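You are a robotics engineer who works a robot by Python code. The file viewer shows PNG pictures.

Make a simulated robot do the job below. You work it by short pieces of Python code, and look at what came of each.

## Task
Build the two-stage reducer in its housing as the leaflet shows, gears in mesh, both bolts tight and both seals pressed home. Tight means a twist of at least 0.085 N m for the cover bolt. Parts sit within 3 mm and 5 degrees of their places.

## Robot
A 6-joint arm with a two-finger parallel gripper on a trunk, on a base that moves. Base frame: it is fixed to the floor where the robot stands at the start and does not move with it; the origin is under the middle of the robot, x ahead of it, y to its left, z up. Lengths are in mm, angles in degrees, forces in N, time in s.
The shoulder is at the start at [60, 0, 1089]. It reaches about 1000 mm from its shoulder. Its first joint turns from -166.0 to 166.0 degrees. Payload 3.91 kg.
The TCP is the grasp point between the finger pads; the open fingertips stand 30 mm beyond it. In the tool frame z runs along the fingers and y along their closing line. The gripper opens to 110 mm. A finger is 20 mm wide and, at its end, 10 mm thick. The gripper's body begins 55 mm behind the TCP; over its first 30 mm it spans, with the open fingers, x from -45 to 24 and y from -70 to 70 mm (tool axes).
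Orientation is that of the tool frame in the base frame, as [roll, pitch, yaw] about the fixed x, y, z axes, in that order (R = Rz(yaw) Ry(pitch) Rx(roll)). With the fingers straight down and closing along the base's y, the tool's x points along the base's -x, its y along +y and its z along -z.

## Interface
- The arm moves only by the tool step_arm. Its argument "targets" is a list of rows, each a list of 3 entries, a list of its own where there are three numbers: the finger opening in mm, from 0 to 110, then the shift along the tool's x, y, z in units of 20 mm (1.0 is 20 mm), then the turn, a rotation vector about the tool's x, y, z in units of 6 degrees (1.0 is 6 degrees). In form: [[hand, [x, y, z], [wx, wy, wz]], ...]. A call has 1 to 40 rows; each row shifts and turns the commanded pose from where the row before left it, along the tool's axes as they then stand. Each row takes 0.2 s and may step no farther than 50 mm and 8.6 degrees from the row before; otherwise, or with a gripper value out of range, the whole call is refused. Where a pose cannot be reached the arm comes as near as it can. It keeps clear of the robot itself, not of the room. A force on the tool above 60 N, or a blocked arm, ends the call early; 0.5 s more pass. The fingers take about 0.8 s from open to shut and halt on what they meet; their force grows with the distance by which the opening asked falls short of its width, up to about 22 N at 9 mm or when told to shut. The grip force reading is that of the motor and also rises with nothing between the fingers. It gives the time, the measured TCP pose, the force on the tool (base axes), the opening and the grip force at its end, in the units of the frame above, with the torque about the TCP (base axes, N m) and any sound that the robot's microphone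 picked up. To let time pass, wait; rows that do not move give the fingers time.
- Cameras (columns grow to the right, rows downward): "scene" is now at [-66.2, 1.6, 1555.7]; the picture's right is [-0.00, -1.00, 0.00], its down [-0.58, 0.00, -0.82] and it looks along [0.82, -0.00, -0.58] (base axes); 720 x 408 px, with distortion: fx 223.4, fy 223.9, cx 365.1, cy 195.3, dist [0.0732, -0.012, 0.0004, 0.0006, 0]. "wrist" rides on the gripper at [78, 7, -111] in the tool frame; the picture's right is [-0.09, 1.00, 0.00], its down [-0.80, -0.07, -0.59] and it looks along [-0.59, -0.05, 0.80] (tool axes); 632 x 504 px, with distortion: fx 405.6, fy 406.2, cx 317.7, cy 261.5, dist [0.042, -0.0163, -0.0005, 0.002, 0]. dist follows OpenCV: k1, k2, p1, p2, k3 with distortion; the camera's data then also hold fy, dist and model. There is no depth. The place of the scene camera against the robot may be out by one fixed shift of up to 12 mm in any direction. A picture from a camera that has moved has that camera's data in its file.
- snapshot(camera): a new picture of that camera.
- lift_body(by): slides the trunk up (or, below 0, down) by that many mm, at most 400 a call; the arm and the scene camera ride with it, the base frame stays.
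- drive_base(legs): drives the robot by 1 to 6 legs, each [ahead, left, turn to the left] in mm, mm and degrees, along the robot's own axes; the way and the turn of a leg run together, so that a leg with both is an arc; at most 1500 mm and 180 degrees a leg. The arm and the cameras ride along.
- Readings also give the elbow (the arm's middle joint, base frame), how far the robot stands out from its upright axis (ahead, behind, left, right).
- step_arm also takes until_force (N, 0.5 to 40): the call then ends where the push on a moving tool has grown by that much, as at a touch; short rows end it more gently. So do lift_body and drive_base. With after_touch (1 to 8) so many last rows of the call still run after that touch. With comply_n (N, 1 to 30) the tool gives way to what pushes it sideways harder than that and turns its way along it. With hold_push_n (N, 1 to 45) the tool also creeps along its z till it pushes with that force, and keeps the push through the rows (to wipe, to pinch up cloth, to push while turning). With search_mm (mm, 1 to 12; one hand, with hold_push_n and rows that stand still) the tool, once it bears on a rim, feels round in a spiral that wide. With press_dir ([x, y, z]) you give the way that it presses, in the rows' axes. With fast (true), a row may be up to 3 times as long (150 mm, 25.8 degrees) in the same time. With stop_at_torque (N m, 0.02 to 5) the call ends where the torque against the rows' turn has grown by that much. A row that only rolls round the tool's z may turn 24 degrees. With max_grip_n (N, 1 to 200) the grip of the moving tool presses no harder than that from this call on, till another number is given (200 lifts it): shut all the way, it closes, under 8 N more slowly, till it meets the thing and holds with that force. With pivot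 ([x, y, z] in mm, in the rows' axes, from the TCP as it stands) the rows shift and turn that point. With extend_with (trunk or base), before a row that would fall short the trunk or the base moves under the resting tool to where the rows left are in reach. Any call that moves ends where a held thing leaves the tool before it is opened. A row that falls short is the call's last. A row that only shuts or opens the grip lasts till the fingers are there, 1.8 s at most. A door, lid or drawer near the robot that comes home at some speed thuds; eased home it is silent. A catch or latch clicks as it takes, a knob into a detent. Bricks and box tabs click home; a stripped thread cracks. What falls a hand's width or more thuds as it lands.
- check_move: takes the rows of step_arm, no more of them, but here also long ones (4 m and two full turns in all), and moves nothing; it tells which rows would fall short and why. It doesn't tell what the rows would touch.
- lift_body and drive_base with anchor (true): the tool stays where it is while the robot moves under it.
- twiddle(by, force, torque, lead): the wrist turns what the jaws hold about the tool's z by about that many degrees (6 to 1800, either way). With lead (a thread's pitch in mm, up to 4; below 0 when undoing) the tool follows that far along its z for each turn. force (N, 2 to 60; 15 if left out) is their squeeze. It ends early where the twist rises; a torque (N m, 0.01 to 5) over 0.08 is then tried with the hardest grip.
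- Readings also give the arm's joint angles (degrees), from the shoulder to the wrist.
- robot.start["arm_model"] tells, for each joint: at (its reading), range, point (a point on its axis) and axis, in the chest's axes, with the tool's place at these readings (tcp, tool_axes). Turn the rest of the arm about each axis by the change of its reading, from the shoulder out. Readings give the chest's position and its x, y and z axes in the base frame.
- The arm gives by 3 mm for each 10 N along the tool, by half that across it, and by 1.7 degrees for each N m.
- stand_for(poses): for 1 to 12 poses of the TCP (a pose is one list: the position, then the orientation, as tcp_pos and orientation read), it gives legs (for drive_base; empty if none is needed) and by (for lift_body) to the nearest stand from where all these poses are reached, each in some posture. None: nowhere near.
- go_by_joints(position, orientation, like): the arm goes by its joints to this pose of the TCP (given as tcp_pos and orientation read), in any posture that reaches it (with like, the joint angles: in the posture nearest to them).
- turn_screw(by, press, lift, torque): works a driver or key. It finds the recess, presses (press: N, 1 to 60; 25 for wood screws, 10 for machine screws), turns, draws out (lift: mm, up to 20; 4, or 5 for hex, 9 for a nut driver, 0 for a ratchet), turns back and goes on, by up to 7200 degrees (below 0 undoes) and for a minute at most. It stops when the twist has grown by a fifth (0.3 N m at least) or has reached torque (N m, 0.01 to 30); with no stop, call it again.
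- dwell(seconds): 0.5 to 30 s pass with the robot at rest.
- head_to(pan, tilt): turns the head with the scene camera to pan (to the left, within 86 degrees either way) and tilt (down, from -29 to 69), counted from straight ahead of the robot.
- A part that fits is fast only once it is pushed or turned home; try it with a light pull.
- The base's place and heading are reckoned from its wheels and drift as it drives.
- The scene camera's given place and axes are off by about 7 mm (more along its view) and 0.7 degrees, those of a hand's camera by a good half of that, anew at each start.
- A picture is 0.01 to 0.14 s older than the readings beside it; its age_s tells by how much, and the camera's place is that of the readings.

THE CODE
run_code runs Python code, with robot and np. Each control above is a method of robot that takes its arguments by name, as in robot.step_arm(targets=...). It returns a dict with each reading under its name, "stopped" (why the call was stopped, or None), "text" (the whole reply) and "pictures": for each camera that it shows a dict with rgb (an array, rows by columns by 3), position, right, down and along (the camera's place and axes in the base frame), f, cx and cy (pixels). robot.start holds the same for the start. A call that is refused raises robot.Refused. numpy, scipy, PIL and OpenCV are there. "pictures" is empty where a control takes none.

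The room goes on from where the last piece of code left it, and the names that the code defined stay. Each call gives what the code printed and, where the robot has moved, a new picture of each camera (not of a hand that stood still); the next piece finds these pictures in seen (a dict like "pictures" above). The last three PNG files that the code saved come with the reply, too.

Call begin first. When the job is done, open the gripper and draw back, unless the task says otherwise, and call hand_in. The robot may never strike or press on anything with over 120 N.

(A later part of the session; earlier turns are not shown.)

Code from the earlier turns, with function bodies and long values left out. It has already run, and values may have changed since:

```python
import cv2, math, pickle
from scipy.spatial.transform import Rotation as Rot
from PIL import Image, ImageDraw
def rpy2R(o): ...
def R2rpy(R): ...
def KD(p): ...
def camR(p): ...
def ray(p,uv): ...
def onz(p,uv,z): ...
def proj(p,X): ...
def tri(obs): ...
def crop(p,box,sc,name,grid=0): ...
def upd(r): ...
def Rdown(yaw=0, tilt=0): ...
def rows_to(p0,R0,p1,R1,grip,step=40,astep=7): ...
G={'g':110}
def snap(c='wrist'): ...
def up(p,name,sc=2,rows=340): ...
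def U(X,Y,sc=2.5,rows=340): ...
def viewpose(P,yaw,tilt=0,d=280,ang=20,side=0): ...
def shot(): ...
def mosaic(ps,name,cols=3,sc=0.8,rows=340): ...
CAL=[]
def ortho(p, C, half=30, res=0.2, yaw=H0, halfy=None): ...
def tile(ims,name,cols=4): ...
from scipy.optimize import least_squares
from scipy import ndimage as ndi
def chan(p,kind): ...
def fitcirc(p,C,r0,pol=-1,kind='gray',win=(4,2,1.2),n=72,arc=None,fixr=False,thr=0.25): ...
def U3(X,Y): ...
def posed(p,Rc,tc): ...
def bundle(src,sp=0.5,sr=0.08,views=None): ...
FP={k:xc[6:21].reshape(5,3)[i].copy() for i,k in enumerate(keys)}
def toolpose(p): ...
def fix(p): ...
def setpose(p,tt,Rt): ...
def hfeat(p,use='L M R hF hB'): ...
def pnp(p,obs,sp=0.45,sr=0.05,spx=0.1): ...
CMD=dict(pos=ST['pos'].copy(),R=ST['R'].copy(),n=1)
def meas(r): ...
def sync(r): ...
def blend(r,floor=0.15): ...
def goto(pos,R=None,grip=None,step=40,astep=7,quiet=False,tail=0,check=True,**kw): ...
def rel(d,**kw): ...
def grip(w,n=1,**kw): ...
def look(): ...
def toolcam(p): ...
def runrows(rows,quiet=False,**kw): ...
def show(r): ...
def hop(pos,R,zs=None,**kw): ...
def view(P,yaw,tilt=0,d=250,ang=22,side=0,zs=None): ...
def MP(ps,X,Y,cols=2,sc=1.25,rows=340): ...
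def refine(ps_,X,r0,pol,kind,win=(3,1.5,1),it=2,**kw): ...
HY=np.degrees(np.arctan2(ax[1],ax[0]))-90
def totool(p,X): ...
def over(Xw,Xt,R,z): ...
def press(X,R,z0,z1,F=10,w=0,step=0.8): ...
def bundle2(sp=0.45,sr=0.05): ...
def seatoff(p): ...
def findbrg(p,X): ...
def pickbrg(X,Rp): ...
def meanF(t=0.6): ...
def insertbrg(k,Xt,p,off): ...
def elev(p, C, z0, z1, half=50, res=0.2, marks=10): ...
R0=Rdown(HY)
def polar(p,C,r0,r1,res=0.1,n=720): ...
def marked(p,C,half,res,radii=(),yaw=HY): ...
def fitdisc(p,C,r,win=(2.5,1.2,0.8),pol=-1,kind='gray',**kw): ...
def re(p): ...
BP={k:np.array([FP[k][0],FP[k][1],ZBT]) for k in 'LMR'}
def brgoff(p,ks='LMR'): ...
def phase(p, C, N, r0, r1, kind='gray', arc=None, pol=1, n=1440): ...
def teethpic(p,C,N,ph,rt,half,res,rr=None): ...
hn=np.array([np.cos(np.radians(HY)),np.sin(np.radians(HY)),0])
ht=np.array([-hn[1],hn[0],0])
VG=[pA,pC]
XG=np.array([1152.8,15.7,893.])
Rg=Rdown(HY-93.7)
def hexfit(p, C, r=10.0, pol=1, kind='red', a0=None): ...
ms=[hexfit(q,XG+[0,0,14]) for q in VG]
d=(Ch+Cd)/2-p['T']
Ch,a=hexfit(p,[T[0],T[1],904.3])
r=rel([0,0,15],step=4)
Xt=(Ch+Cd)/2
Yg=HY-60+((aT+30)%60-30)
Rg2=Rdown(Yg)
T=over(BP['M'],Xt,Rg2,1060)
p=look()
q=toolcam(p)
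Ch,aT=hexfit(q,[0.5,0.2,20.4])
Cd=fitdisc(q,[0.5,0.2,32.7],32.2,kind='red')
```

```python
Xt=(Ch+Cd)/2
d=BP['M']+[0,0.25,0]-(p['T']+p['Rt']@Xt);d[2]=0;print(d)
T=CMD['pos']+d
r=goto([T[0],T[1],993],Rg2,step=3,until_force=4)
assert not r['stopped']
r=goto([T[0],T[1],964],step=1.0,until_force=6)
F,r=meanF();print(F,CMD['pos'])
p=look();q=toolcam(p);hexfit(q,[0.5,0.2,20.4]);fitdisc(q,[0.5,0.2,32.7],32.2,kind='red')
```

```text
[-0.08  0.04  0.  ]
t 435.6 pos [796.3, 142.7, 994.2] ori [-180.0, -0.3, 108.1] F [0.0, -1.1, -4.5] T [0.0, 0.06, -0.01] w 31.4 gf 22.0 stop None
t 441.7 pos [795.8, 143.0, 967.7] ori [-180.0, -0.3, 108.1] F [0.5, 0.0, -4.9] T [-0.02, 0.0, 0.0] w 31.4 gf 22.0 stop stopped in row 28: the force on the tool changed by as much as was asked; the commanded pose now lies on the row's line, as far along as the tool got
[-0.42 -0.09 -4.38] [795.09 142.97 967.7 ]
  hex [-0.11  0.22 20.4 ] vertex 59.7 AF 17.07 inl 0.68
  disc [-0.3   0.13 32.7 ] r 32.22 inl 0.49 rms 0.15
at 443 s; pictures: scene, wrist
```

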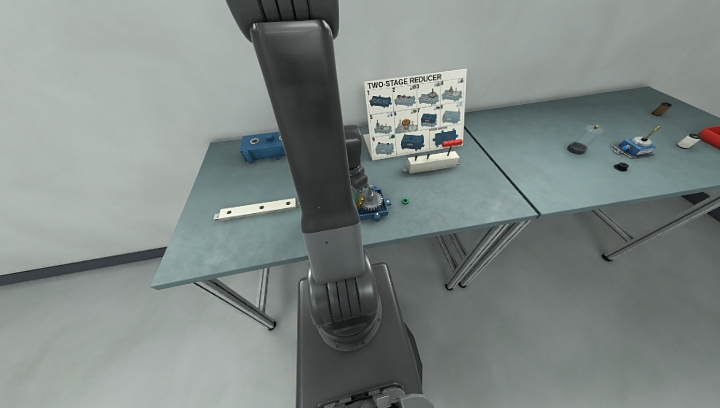

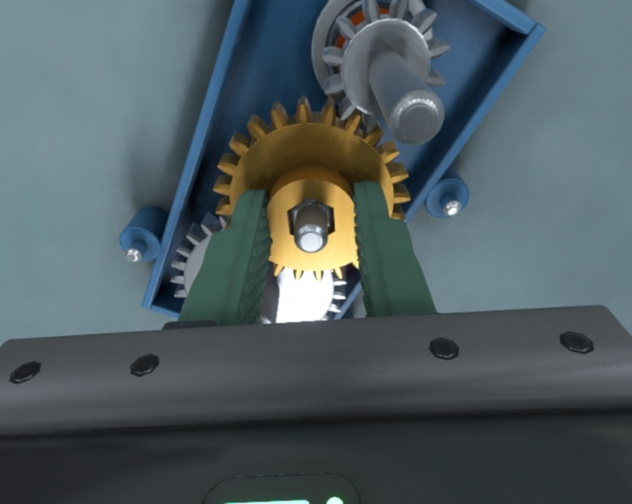

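```python
CI=fitdisc(p,BP['L']+[0,0,36],14.3,win=(1.8,1,0.8),fixr=True);print('input before',phase(p,CI,12,16,19))
r=goto(CMD['pos']+[0,0,0.5],Rdown(Yg-6),astep=2,stop_at_torque=0.3)
p=look();CI=fitdisc(p,BP['L']+[0,0,36],14.3,win=(1.8,1,0.8),fixr=True);print('input after',phase(p,CI,12,16,19))
grip(46,n=2);CMD['load']=0
goto([*CMD['pos'][:2],1045],step=15,quiet=True)
goto([BP['M'][0],BP['M'][1],1055],R0,grip=110,quiet=True)
p=look();XO=fitdisc(p,BP['R']+[0,0,19],38);print('output',phase(p,XO,28,40,43,arc=(HY-120,70)))
VA=[p,view(BP['M']+[0,0,30],0,30,250,22,zs=1055)]
mosaic(VA,'a.png',1,2)
```

```text
disc [807.39 195.78 936.  ] r 14.3 inl 0.68 rms 0.16
input before (np.float64(1.4901178304441416), np.float64(0.28816675598081387))
t 443.7 pos [795.5, 142.9, 967.9] ori [-179.8, -0.2, 102.5] F [0.1, 0.1, -4.8] T [0.01, -0.07, 0.06] w 31.4 gf 21.9 stop None
  disc [808.07 195.49 936.  ] r 14.3 inl 0.67 rms 0.16
input after (np.float64(6.294671123477738), np.float64(0.3324413683450717))
t 445.1 pos [795.3, 143.0, 968.0] ori [-180.0, -0.1, 102.2] F [-0.9, 0.1, -0.1] T [0.01, -0.02, -0.01] w 46.6 gf 0.1 stop None
   >> mean force: [-0.18, 0.46, -1.44]
  disc [781.   81.6 919. ] r 38.02 inl 0.47 rms 0.22
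output (np.float64(7.9200818833513305), np.float64(0.6327308072226077))
at 453 s; pictures: scene, wrist, a.png
```

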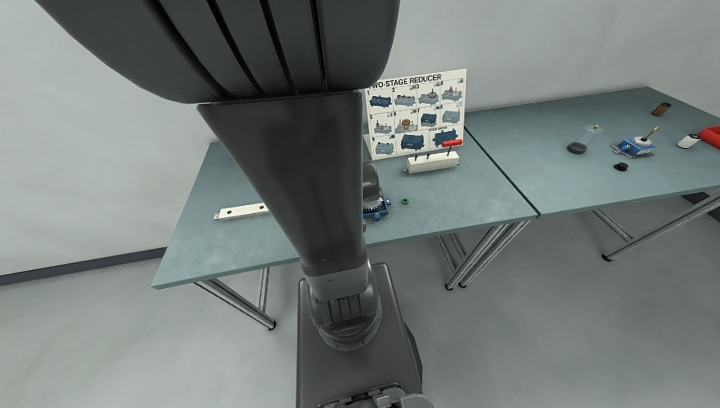

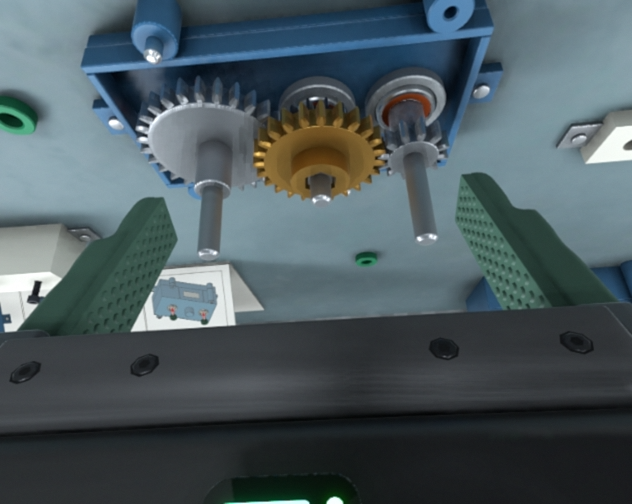

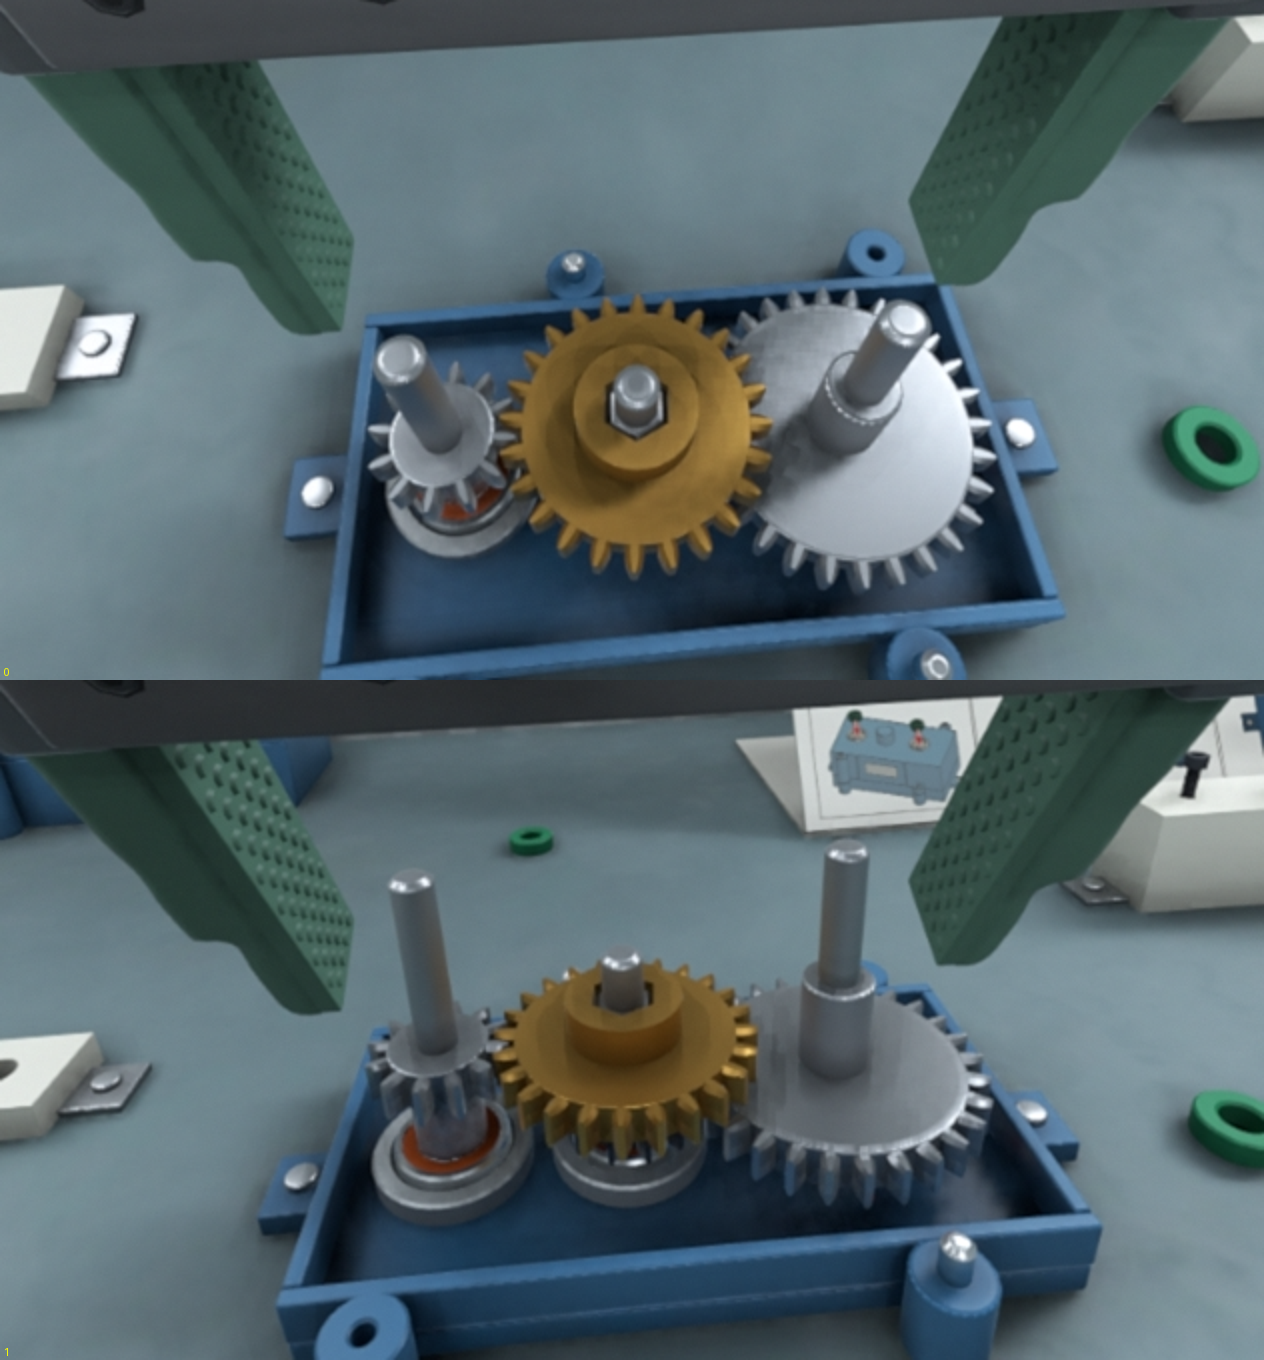

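```python
KN=np.array([1243,346,940.])
goto([*CMD['pos'][:2],1070],R0,quiet=True)
VC=[view(KN,0,0,250,30,zs=1060),view(KN,55,0,250,30,zs=1040),view(KN,-55,0,250,30,zs=1040),view(KN,0,25,250,24,zs=1040)]
print([p['T'] for p in VC])
mosaic(VC,'a.png',2,1.25)
```

```text
[array([1196.99,  353.72, 1044.62]), array([1209.99,  312.43, 1044.68]), array([1223.49,  388.05, 1044.89]), array([1173.58,  358.72, 1035.83])]
at 470 s; pictures: scene, wrist, a.png
```

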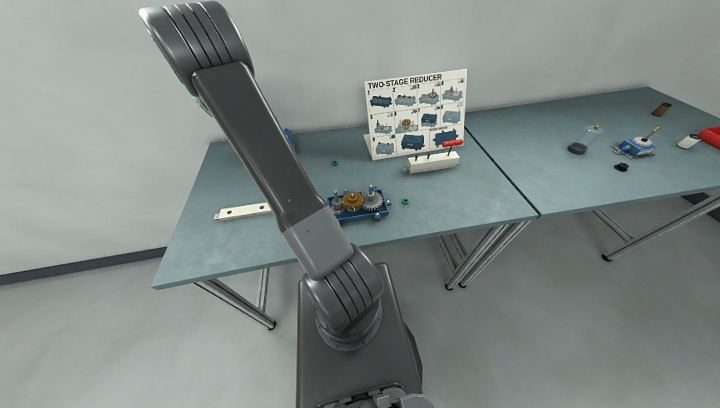

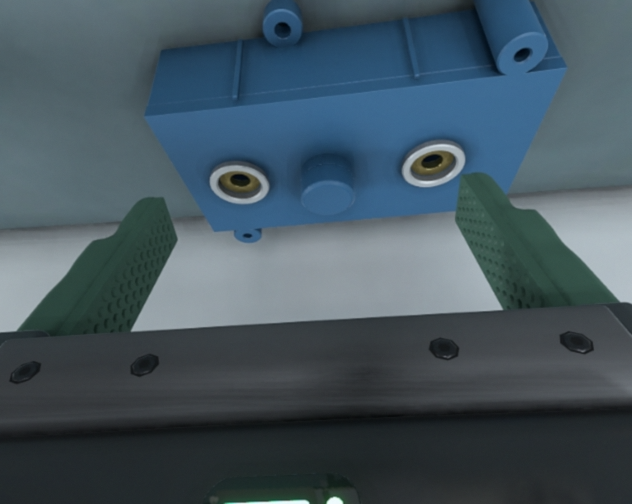

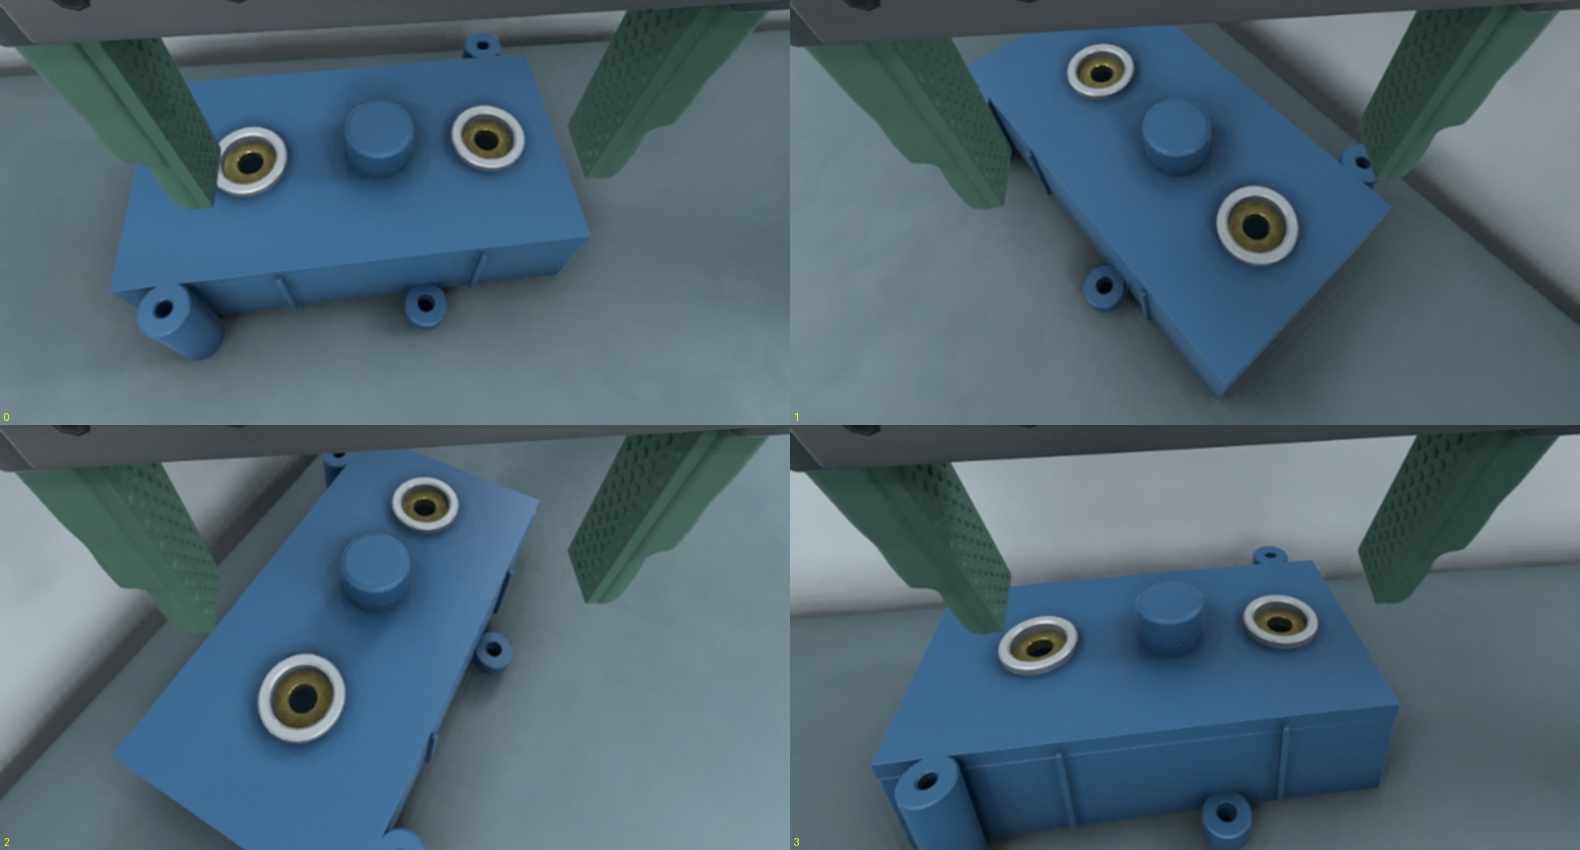

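```python
ps=VC
a=tri([MP(ps,488,138),MP(ps,1257,225),MP(ps,425,503),MP(ps,1281,619)])[0]
b=tri([MP(ps,249,161),MP(ps,1100,70),MP(ps,301,697),MP(ps,1038,643)])[0]
cI=refine(ps,a,17.5,-1,'red',win=(2.5,1.2,0.8));cO=refine(ps,b,17.5,-1,'red',win=(2.5,1.2,0.8));print(cI,'\n',cO)
cI,cO=cI[0],cO[0];print(np.linalg.norm(cI-cO),np.degrees(np.arctan2(*(cO-cI)[[1,0]]))-90)
print('knob',tri([MP(ps,379,128),MP(ps,1177,126),MP(ps,375,561),MP(ps,1169,602)]))
print('corner FR',tri([MP(ps,590,236),MP(ps,1220,397),MP(ps,540,499),MP(ps,1399,705)]))
print('corner BR',tri([MP(ps,526,55),MP(ps,1391,209),MP(ps,1312,561)]))
print('corner FL',tri([MP(ps,110,291),MP(ps,871,765)]))
print('boss F',tri([MP(ps,164,308),MP(ps,927,780)]),'boss B',tri([MP(ps,482,45),MP(ps,1362,162),MP(ps,1270,555)]))
print('lug',tri([MP(ps,426,302),MP(ps,1104,285),MP(ps,493,648),MP(ps,1227,811)]))
print('bore I',tri([MP(ps,486,139),MP(ps,1256,227),MP(ps,424,507),MP(ps,1280,624)]))
tile([elev(ps[3],cI+(cO-cI)*54/117,900,990,90,0.125)],'a.png',1)
```

```text
(array([1237.53,  294.76,  940.  ]), [(np.float64(17.91), np.float64(0.99)), (np.float64(17.9), np.float64(0.96)), (np.float64(17.85), np.float64(0.96)), (np.float64(17.96), np.float64(1.0))], [array([ 0.7, -0.3]), array([-0.2,  0.4]), array([-0.1,  0.3]), array([-0.6, -0.2])]) 
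 (array([1258.67,  409.31,  940.27]), [(np.float64(17.93), np.float64(0.79)), (np.float64(17.97), np.float64(1.0)), (np.float64(17.86), np.float64(1.0)), (np.float64(17.98), np.float64(0.93))], [array([ 0.4, -0.4]), array([-0.3,  0.5]), array([-0.3,  0.2]), array([-0.3, -0.2])])
116.48676669641374 -10.460740943377644
knob (array([1247.45,  347.72,  956.28]), [array([ 0.7, -0.4]), array([-0.3,  0.3]), array([-0.1, -0.6]), array([-1.1,  0.5])])
corner FR (array([1177.55,  270.45,  935.99]), [array([-0.8, -2.3]), array([-3.3,  7.8]), array([-1.7, -1.1]), array([-3.1, -0.6])])
corner BR (array([1283.22,  250.94,  935.14]), [array([ 0.7, -0.3]), array([-0.1,  0.5]), array([-0.9,  0.1])])
corner FL (array([1216.67,  471.86,  935.52]), [array([ 0.4, -0.1]), array([-0.5,  0.1])])
boss F (array([1203.01,  451.05,  935.99]), [array([ 0.5, -0.1]), array([-0.5,  0.1])]) boss B (array([1296.77,  272.06,  935.77]), [array([ 0.4, -0.5]), array([-0.3,  0.2]), array([-0.3,  0.3])])
lug (array([1182.92,  343.36,  893.45]), [array([ 0.5, -0.1]), array([-0.7,  0.6]), array([-0.6, -0.2]), array([-0.5, -0.2])])
bore I (array([1237.84,  294.73,  935.85]), [array([ 0.3, -0.7]), array([-0.8,  1. ]), array([-0.4,  0.1]), array([-0.2, -0.1])])
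at 470 s; pictures: a.png
```

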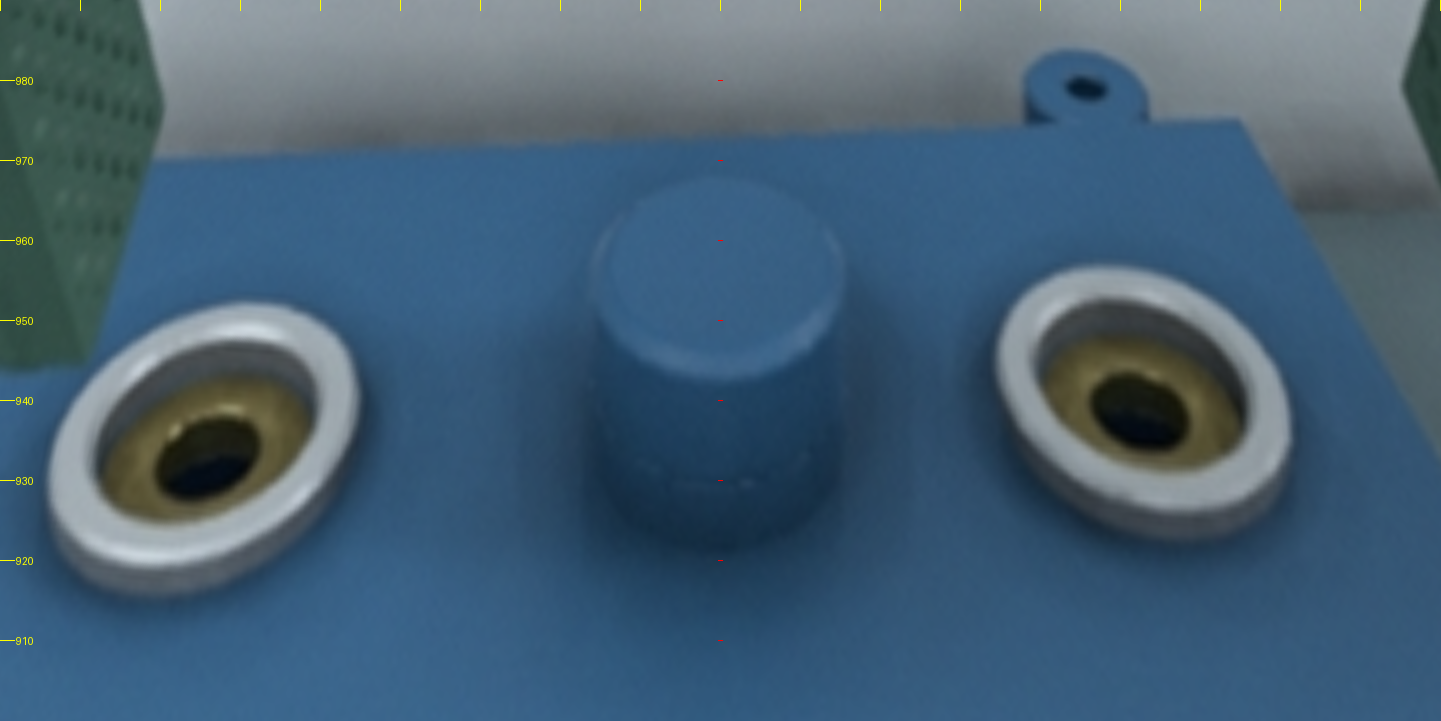

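```python
CY=-10.46
KN=cI+(cO-cI)*54/117;print(KN)
Rc=Rdown(CY-18)
goto([1190,355,1040],Rc,grip=48,quiet=True)
r=goto([KN[0],KN[1],1005],Rc,step=15)
def covrings(p,A,B,r=17.9):
    out=[]
    for X in (A,B):
        m=fitcirc(p,X,r,-1,'red',win=(2.5,1.2,0.8),n=120);out.append(m['C']);print('  ring',m['C'],round(m['r'],2),round(m['inl'],2))
    return out
p=look();a,b=covrings(p,cI*[1,1,0]+[0,0,940],cO*[1,1,0]+[0,0,940])
K=a+(b-a)*54/117;d=K-p['T'];d[2]=0;print(d)
T=CMD['pos']+d
r=goto([T[0],T[1],968],Rc,step=6,until_force=4)
p=look();a,b=covrings(p,a,b);print(totool(p,a+(b-a)*54/117))
```

```text
[1247.29  347.63  940.13]
t 472.8 pos [1248.9, 348.4, 1003.9] ori [-180.0, -0.2, 151.4] F [0.1, 0.6, -0.6] T [0.01, 0.0, 0.03] w 47.9 gf 0.1 stop None
  ring [1237.96  294.75  940.  ] 17.95 0.51
  ring [1258.99  409.27  940.  ] 17.83 0.97
[-0.19 -0.16  0.  ]
t 475.5 pos [1247.6, 347.4, 966.3] ori [-180.0, -0.1, 151.4] F [-0.7, -0.6, -0.4] T [-0.01, -0.01, 0.0] w 47.9 gf 0.0 stop None
  ring [1237.72  295.1   940.  ] 17.89 0.53
  ring [1258.8   409.47  940.  ] 17.77 0.87
[ 0.11  0.23 27.17]
at 476 s; pictures: scene, wrist
```

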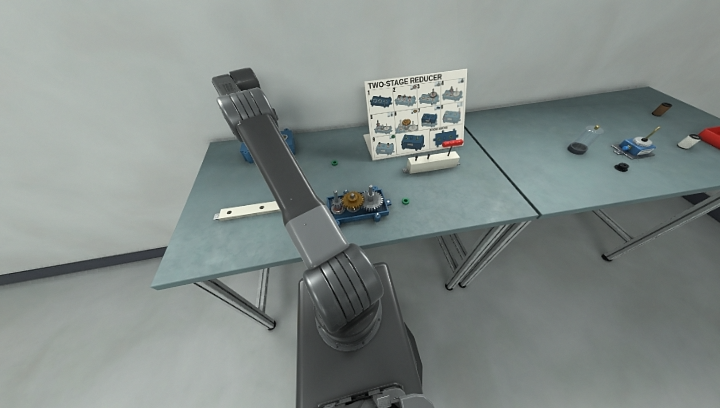

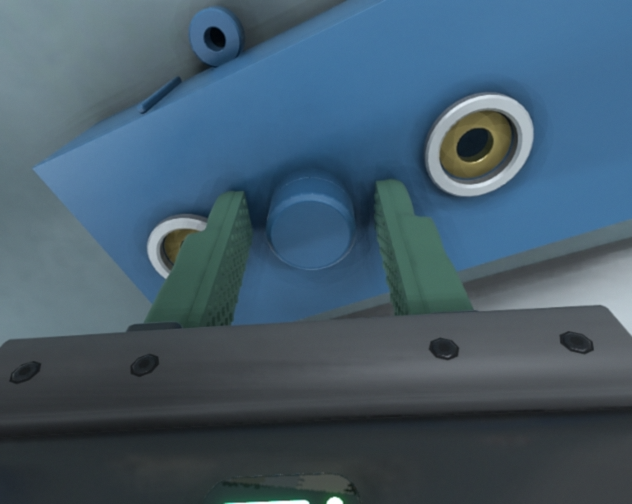

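```python
r=grip(0,n=2);assert 29<r['grip_width']<34
pG=look();a,b=covrings(pG,a,b);aT_,bT_=totool(pG,a),totool(pG,b)
LUG=np.array([1182.9,343.4,893.5]);m=fitcirc(pG,LUG,3.6,1,'blue',win=(2,1.2,0.8));lugT=totool(pG,m['C']);print(aT_,bT_,lugT,m['r'])
def covstate(p):
    q=toolcam(p);a,b=covrings(q,aT_,bT_);m=fitcirc(q,lugT,3.6,1,'blue',win=(2,1.2,0.8));print('  d ringI',a-aT_,'d ringO',b-bT_,'d lug',m['C']-lugT,m['r']);return a,b,m['C']
CMD['load']=12
r=rel([0,0,8],step=1.5)
F,r=meanF();print(F,r['torque'])
p=look();covstate(p)
```

```text
t 477.2 pos [1248.4, 347.6, 966.5] ori [-179.9, -0.2, 151.4] F [-0.2, -1.2, -0.2] T [-0.05, -0.08, -0.06] w 31.8 gf 21.9 stop None
   >> mean force: [0.09, -0.67, 0.37]
  ring [1237.92  295.27  940.  ] 17.84 0.6
  ring [1258.97  409.18  940.  ] 17.73 0.89
[-16.31 -50.48  27.62] [19.58 59.66 27.57] [ 54.71 -34.    74.21] 4.225236422914541
t 479.3 pos [1247.2, 347.8, 972.3] ori [-179.6, -0.1, 151.4] F [-0.9, -0.5, -8.3] T [-0.08, 0.0, -0.04] w 31.8 gf 22.1 stop None
[ 0.1   0.15 -9.03] [-0.14, 0.02, -0.02]
  ring [-16.33 -50.47  27.62] 17.85 0.59
  ring [19.57 59.66 27.57] 17.73 0.89
  d ringI [-0.01  0.    0.  ] d ringO [-0.01 -0.    0.  ] d lug [0.02 0.07 0.  ] 4.259196705049116
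at 480 s; pictures: scene, wrist
```

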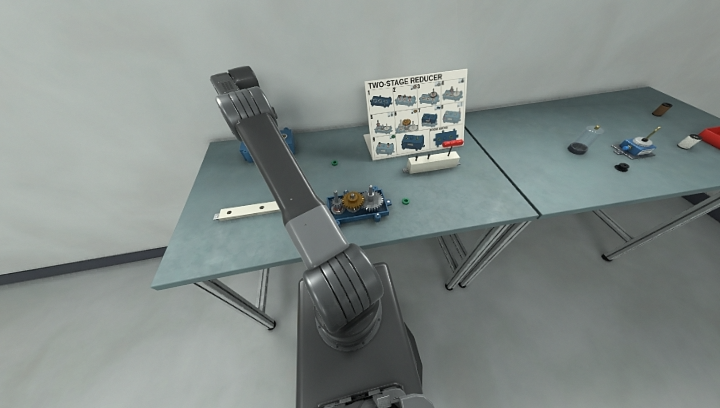

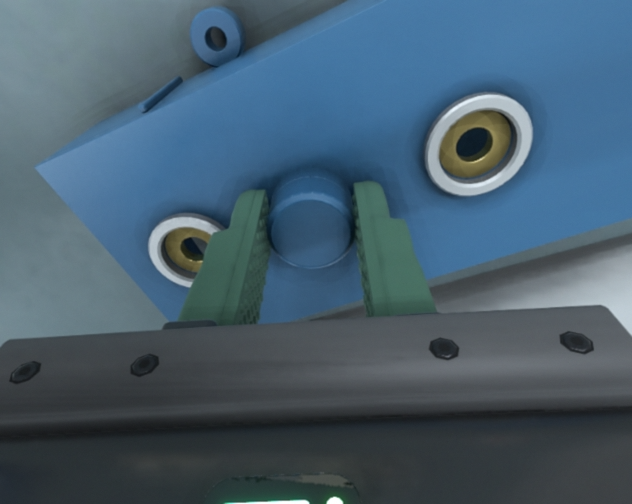

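```python
rel([0,0,25],step=8,quiet=True)
goto([1120,340,1060],step=12,quiet=True)
goto([960,280,1100],step=15,quiet=True)
# final tool yaw: ring I must point to the left (+t)
q=toolcam(look());a,b=covrings(q,aT_+[-0.4,0,0.7],bT_+[-0.4,0,0.7]);aT_,bT_=a,b
v=(a-b);ang=np.degrees(np.arctan2(v[1],v[0]));Yc=(HY+90)-180+ang;Yc=(Yc+180)%360-180;print('place yaw',Yc,Yc-HY,np.linalg.norm(v))
goto(CMD['pos'],Rdown(60),astep=5,quiet=True)
r=goto(CMD['pos'],Rdown(Yc),astep=5);print(r['joint angles'])
p=look();covstate(p);print(CMD)
```

```text
ring [-16.9  -50.61  28.32] 17.96 0.49
  ring [19.27 59.84 28.27] 17.81 0.83
place yaw 149.49718949977773 161.8715932545838 116.22042406902142
t 495.9 pos [959.8, 279.0, 1100.3] ori [-179.6, 0.1, -30.7] F [0.3, 0.7, -8.5] T [0.13, -0.03, -0.04] w 31.8 gf 22.3 stop None
[-20.8, 27.7, 0.0, 85.2, 0.3, 66.9, -141.0]
  ring [-16.99 -51.12  28.32] 18.44 0.52
  ring [18.29 59.55 28.27] 17.81 1.0
  d ringI [-0.1  -0.51  0.  ] d ringO [-0.98 -0.29  0.  ] d lug [-0.73  1.1   0.  ] 4.51276274800165
{'pos': array([ 959.77,  279.68, 1100.15]), 'R': array([[ 0.86, -0.51,  0.  ],
       [-0.51, -0.86,  0.  ],
       [-0.  , -0.  , -1.  ]]), 'n': 24, 'e': array([ 0.03, -0.8 ,  0.18]), 'load': 12}
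at 496 s; pictures: scene, wrist
```

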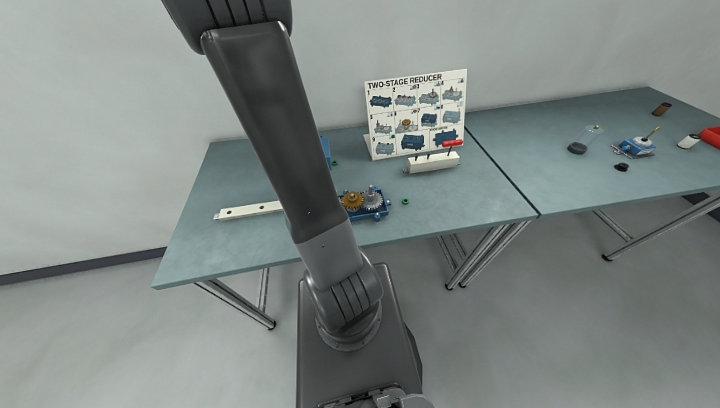

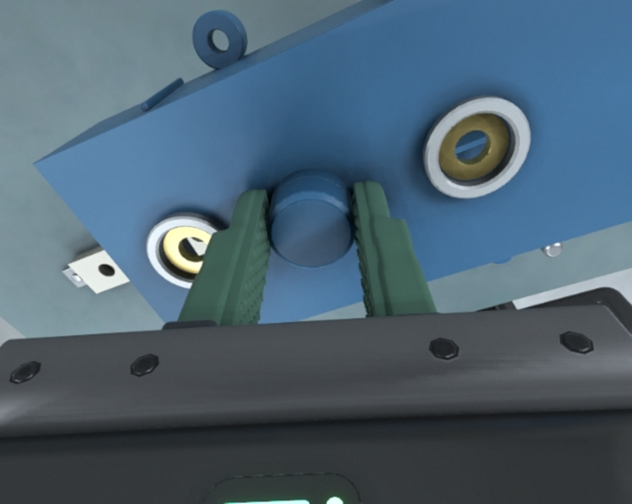

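```python
def chroma(p):
    im=p['rgb'].astype(np.float32)+3;return ndi.gaussian_filter(np.log(im[...,2]/im[...,0]),0.7)
q0=toolcam(pG)
c0=chroma(pG)
def edgepts(c,segs):
    # segs: list of (points in pixels, normals, z in the tool frame)
    out=[]
    for P,N,z in segs:
        for u,nv in zip(P,N):
            e=findedge(c,u,nv,3.0)
            if e and abs(e[1])>0.035: out.append((u+e[0]*nv,nv,np.sign(e[1]),z))
    return out
def findedge(c,u,nv,w,sg=None):
    s=np.arange(-w-1,w+1,0.05);tv=np.array([-nv[1],nv[0]])
    v=np.mean([ndi.map_coordinates(c,[u[1]+s*nv[1]+k*tv[1],u[0]+s*nv[0]+k*tv[0]],order=1,mode='nearest') for k in (-1,0,1)],0)
    g=ndi.gaussian_filter1d(v,12,order=1,mode='nearest')/0.05
    gg=np.abs(g) if sg is None else g*sg
    gg[:20]=0;gg[-20:]=0;k=gg.argmax()
    if k<=20 or k>=len(s)-21: return None
    return s[k],g[k]
def lineseg(a,b,n,z):
    a,b=np.array(a,float),np.array(b,float);d=(b-a)/np.linalg.norm(b-a);return np.linspace(a,b,n),[np.array([-d[1],d[0]])]*n,z
def circseg(C,r,a0,a1,n):
    th=np.radians(np.linspace(a0,a1,n));P=proj(q0,np.array(C)+r*np.c_[np.cos(th),np.sin(th),0*th]);P2=proj(q0,np.array(C)+r*np.c_[np.cos(th+.01),np.sin(th+.01),0*th])
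    d=P2-P;d/=np.linalg.norm(d,axis=1)[:,None];return P,np.c_[-d[:,1],d[:,0]],C[2]
zt=28.3+4.5
segs=[circseg(bT_,17.9,90,300,30),circseg(bT_+[0,0,4],18,-50,50,12),circseg(aT_,17.9,170,280,12),circseg(aT_+[0,0,4],18,-50,20,8),
      lineseg((44,175),(165,316),25,zt),lineseg((445,286),(625,232),25,zt),
      lineseg((48,159),(135,108),14,zt+55),lineseg((255,53),(368,4),14,zt+55),circseg(lugT+[0,0,0.7],11,200,270,8),circseg(lugT+[0,0,10],11,-60,40,10)]
EP=edgepts(c0,segs);print(len(EP))
EX=np.array([onz(q0,e[0],e[3]) for e in EP]);PIV=np.array([0,0,20.])
def covmotion(p,pic=None):
    c=chroma(p);x=np.zeros(6)
    def mv(x): return (EX-PIV)@Rot.from_rotvec(x[3:],degrees=True).as_matrix().T+PIV+x[:3]
    for w in (6,3,2):
        uv=proj(q0,mv(x));tg=[];idx=[]
        for i,e in enumerate(EP):
            f=findedge(c,uv[i],e[1],w,e[2])
            if f and abs(f[1])>0.03: tg.append(uv[i]+f[0]*e[1]);idx.append(i)
        tg=np.array(tg);N=np.array([EP[i][1] for i in idx])
        f=lambda x:np.r_[((proj(q0,mv(x))[idx]-tg)*N).sum(1)/0.3,x[:3]/1.0,x[3:]/3]
        s=least_squares(f,x,loss='cauchy',f_scale=1);x=s.x
    print('  motion',x,'sd',np.sqrt(np.diag(np.linalg.inv(s.jac.T@s.jac))),'n',len(idx),'med',np.median(np.abs(f(x)))*0.3)
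    if pic:
        im=crop(p,(0,0,632,340),2.5,None);d=ImageDraw.Draw(im)
        for u in (proj(q0,EX)+.5)*2.5: d.ellipse([u[0]-1,u[1]-1,u[0]+1,u[1]+1],fill=(255,255,0))
        for u in (proj(q0,mv(x))+.5)*2.5: d.ellipse([u[0]-1,u[1]-1,u[0]+1,u[1]+1],fill=(255,0,0))
        im.save(pic)
    return x
x=covmotion(p,'a.png')
```

```text
105
  motion [-0.26 -0.02  0.37  0.6  -1.57  1.03] sd [0.05 0.07 0.07 0.09 0.06 0.05] n 103 med 0.15109637113066812
at 496 s; pictures: a.png
```

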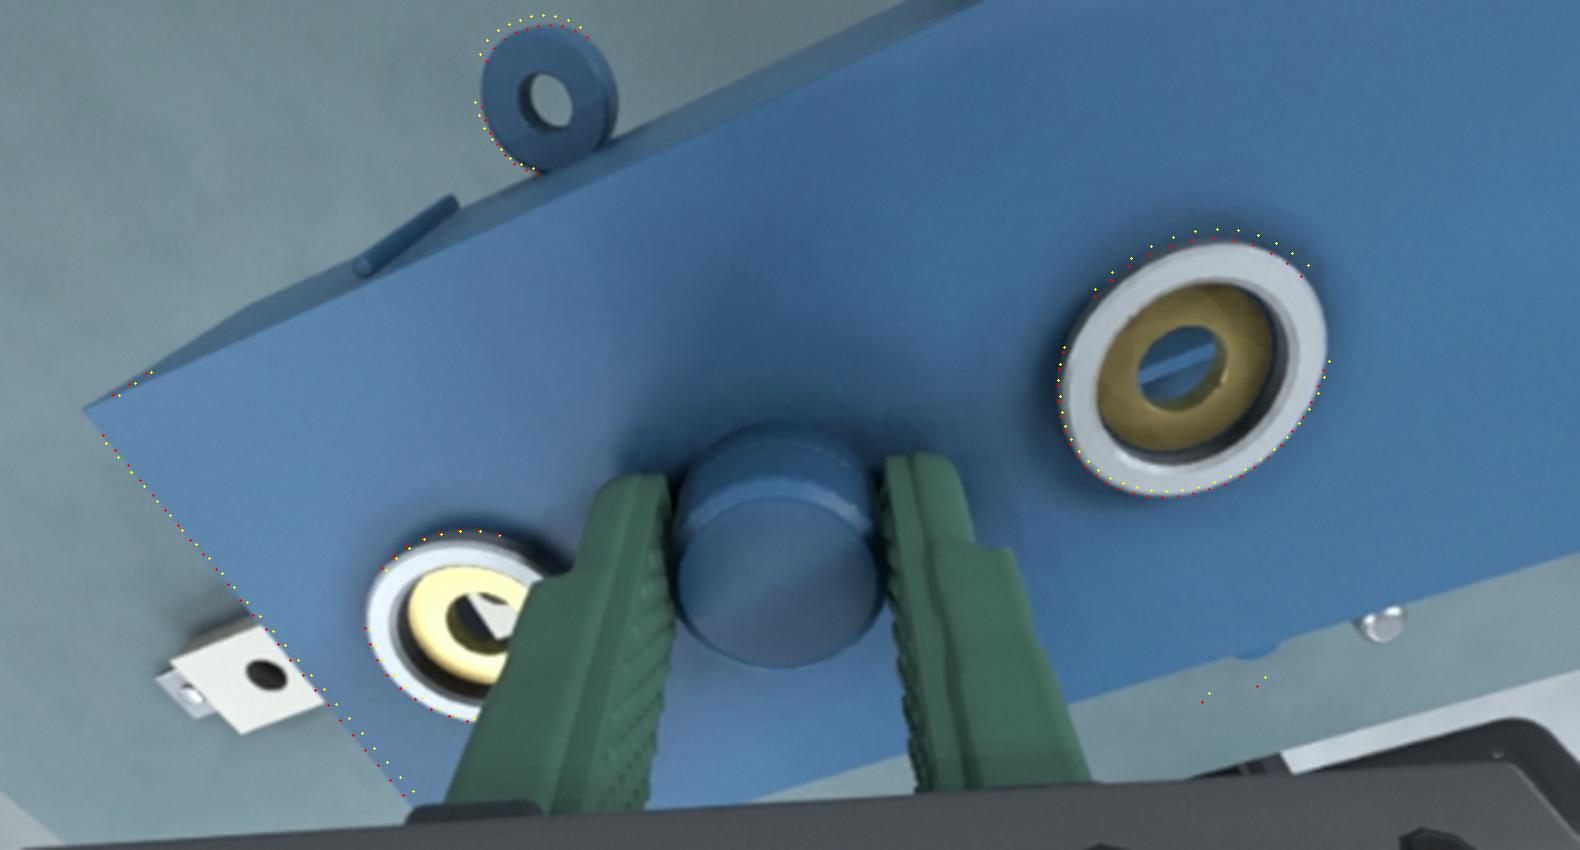

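```python
def snapline(c,a,b,n,z,w=14):
    P,N,_=lineseg(a,b,n,z);Q=[]
    for u,nv in zip(P,N):
        e=findedge(c,u,nv,w)
        if e and abs(e[1])>0.03: Q.append(u+e[0]*nv)
    Q=np.array(Q,np.float32);vx,vy,x0,y0=cv2.fitLine(Q,cv2.DIST_HUBER,0,0.01,0.01).ravel()
    f=lambda x:(x,y0+(x-x0)*vy/vx)
    print(len(Q),f(a[0]),f(b[0]));return lineseg(f(a[0]),f(b[0]),n,z)
segs[5]=snapline(c0,(440,280),(625,226),25,zt)
segs[6]=snapline(c0,(105,120),(135,107),6,zt+55,8)
segs[7]=snapline(c0,(255,54),(360,8),14,zt+55,8)
EP=edgepts(c0,segs);print(len(EP));EX=np.array([onz(q0,e[0],e[3]) for e in EP])
x=covmotion(p)
# cover frame in the tool at the reference: origin on the knob axis at ring height, y toward ring I, z up
upv=pG['Rt'].T@np.array([0,0,1.])
aR,bR=covrings(q0,np.array([-16.8,-50.7,28.3]),np.array([19.2,59.9,28.3]))
def covframe(x):
    y=aR-bR;y-=upv*(y@upv);y/=np.linalg.norm(y);Rk=np.c_[np.cross(y,upv),y,upv];O=aR+(bR-aR)*54/117
    M=Rot.from_rotvec(x[3:],degrees=True).as_matrix();return M@(O-PIV)+PIV+x[:3],M@Rk
RH=Rot.from_euler('z',HY,degrees=True).as_matrix()
def toolfor(x,Ow,Rw=RH):
    O,Rk=covframe(x);Rt=Rw@Rk.T;return np.array(Ow)-Rt@O,Rt
MC=FP['L']+(FP['R']-FP['L'])*54/117;print(MC,FP['M'])
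P,Rt=toolfor(x,[*(MC+hn*85)[:2],1068]);print(P,R2rpy(Rt))
r=goto(P,Rt,step=15,astep=3);print(r['joint angles'])
p=look();x=covmotion(p,'a.png')
```

```text
25 (440, np.float32(275.2173)) (625, np.float32(219.28671))
6 (105, np.float32(118.13491)) (135, np.float32(103.88629))
7 (255, np.float32(46.138023)) (360, np.float32(17.28059))
134
  motion [-0.32  0.03  0.47  0.68 -1.56  1.03] sd [0.04 0.06 0.06 0.06 0.06 0.04] n 131 med 0.14901891902357384
  ring [-16.77 -50.77  28.3 ] 17.94 0.59
  ring [19.29 59.93 28.3 ] 17.83 0.88
[795.25 142.62 896.55] [795.24 142.64 896.52]
[ 878.43  124.98 1096.77] [179.36  -1.64 -29.38]
t 499.3 pos [878.7, 123.0, 1097.9] ori [179.3, -1.6, -29.2] F [-0.9, 0.0, -9.4] T [0.12, -0.02, -0.01] w 31.8 gf 22.2 stop None
[-1.0, 21.2, 0.0, 95.5, -1.2, 62.0, -161.5]
  motion [-0.26  0.11  0.4   0.75 -1.65  1.08] sd [0.04 0.06 0.06 0.06 0.06 0.04] n 133 med 0.15101531947724134
at 500 s; pictures: scene, wrist, a.png
```

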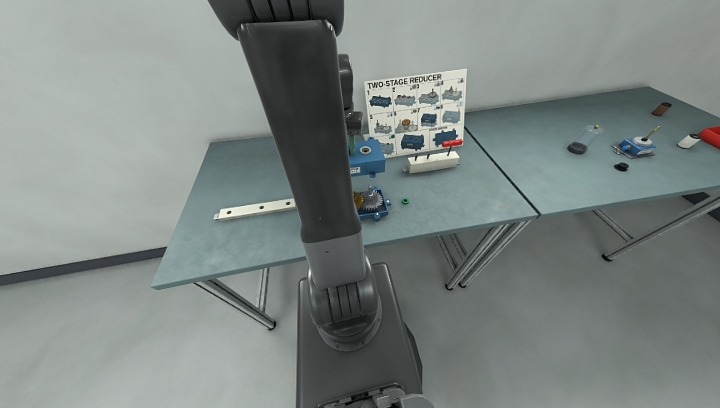

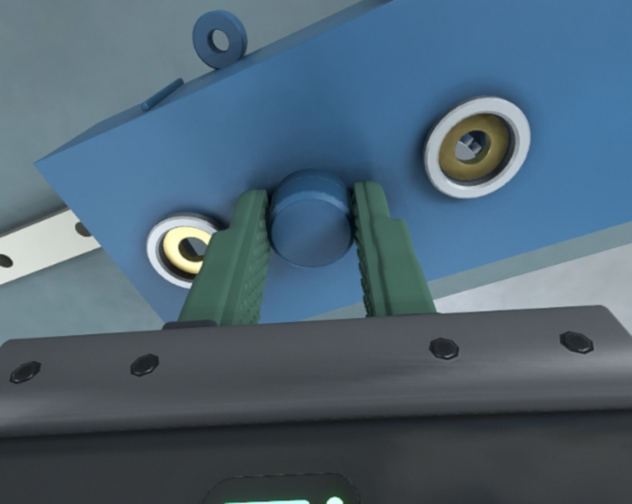

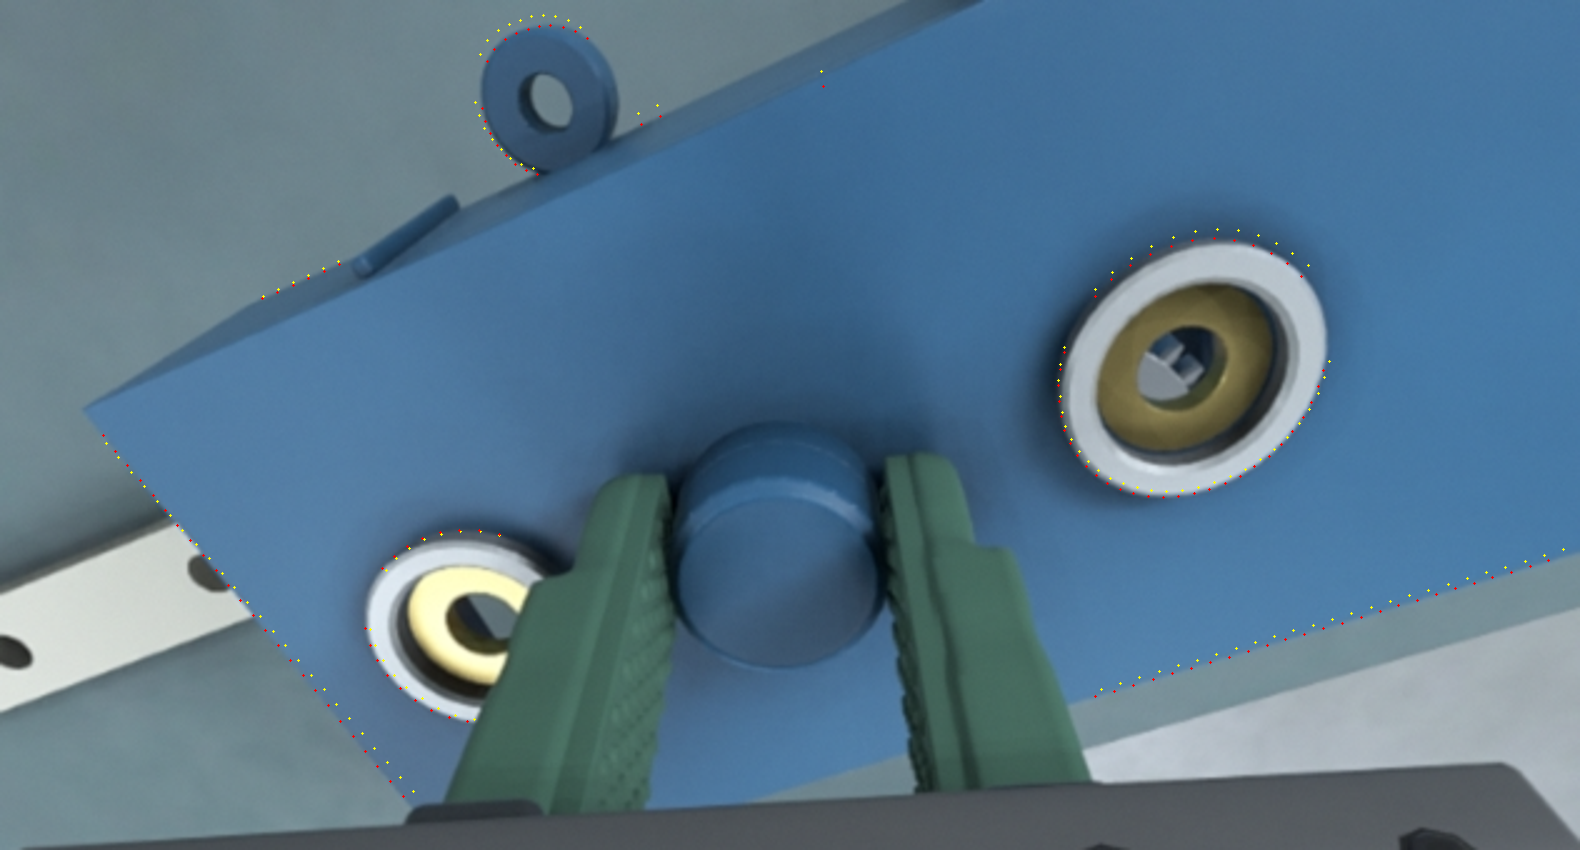

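```python
DW=MC+hn*63+ht*16;DW[2]=915
CF=[fix(c) for c in CAL]
tile([marked(CF[i],DW,12,0.06,(3,)) for i in (0,1,4,7,12,14)],'b.png',3)
P,Rt=toolfor(x,[*MC[:2],1058]);print(P)
r=goto(P,Rt,step=10,astep=3);print(r['joint angles'])
p=look();x=covmotion(p)
im=crop(p,(0,0,632,340),2.5,None);d=ImageDraw.Draw(im)
for X in (DW,DW-[0,0,12.3],FP['hB'],FP['L']+[0,0,92],FP['R']+[0,0,92]):
    u=(proj(p,X)+.5)*2.5;d.ellipse([u[0]-2,u[1]-2,u[0]+2,u[1]+2],fill=(255,0,0))
im.save('a.png')
```

```text
[ 795.37  143.32 1086.7 ]
t 502.6 pos [794.8, 142.6, 1088.0] ori [179.3, -1.6, -29.2] F [0.7, 0.0, -10.2] T [0.12, -0.05, 0.0] w 31.8 gf 22.4 stop None
[-1.4, 11.9, 0.0, 109.3, -1.3, 57.5, -160.9]
  motion [-0.25  0.15  0.42  0.8  -1.65  1.08] sd [0.04 0.07 0.06 0.06 0.06 0.04] n 129 med 0.1554221553929358
at 503 s; pictures: scene, wrist, b.png, a.png
```

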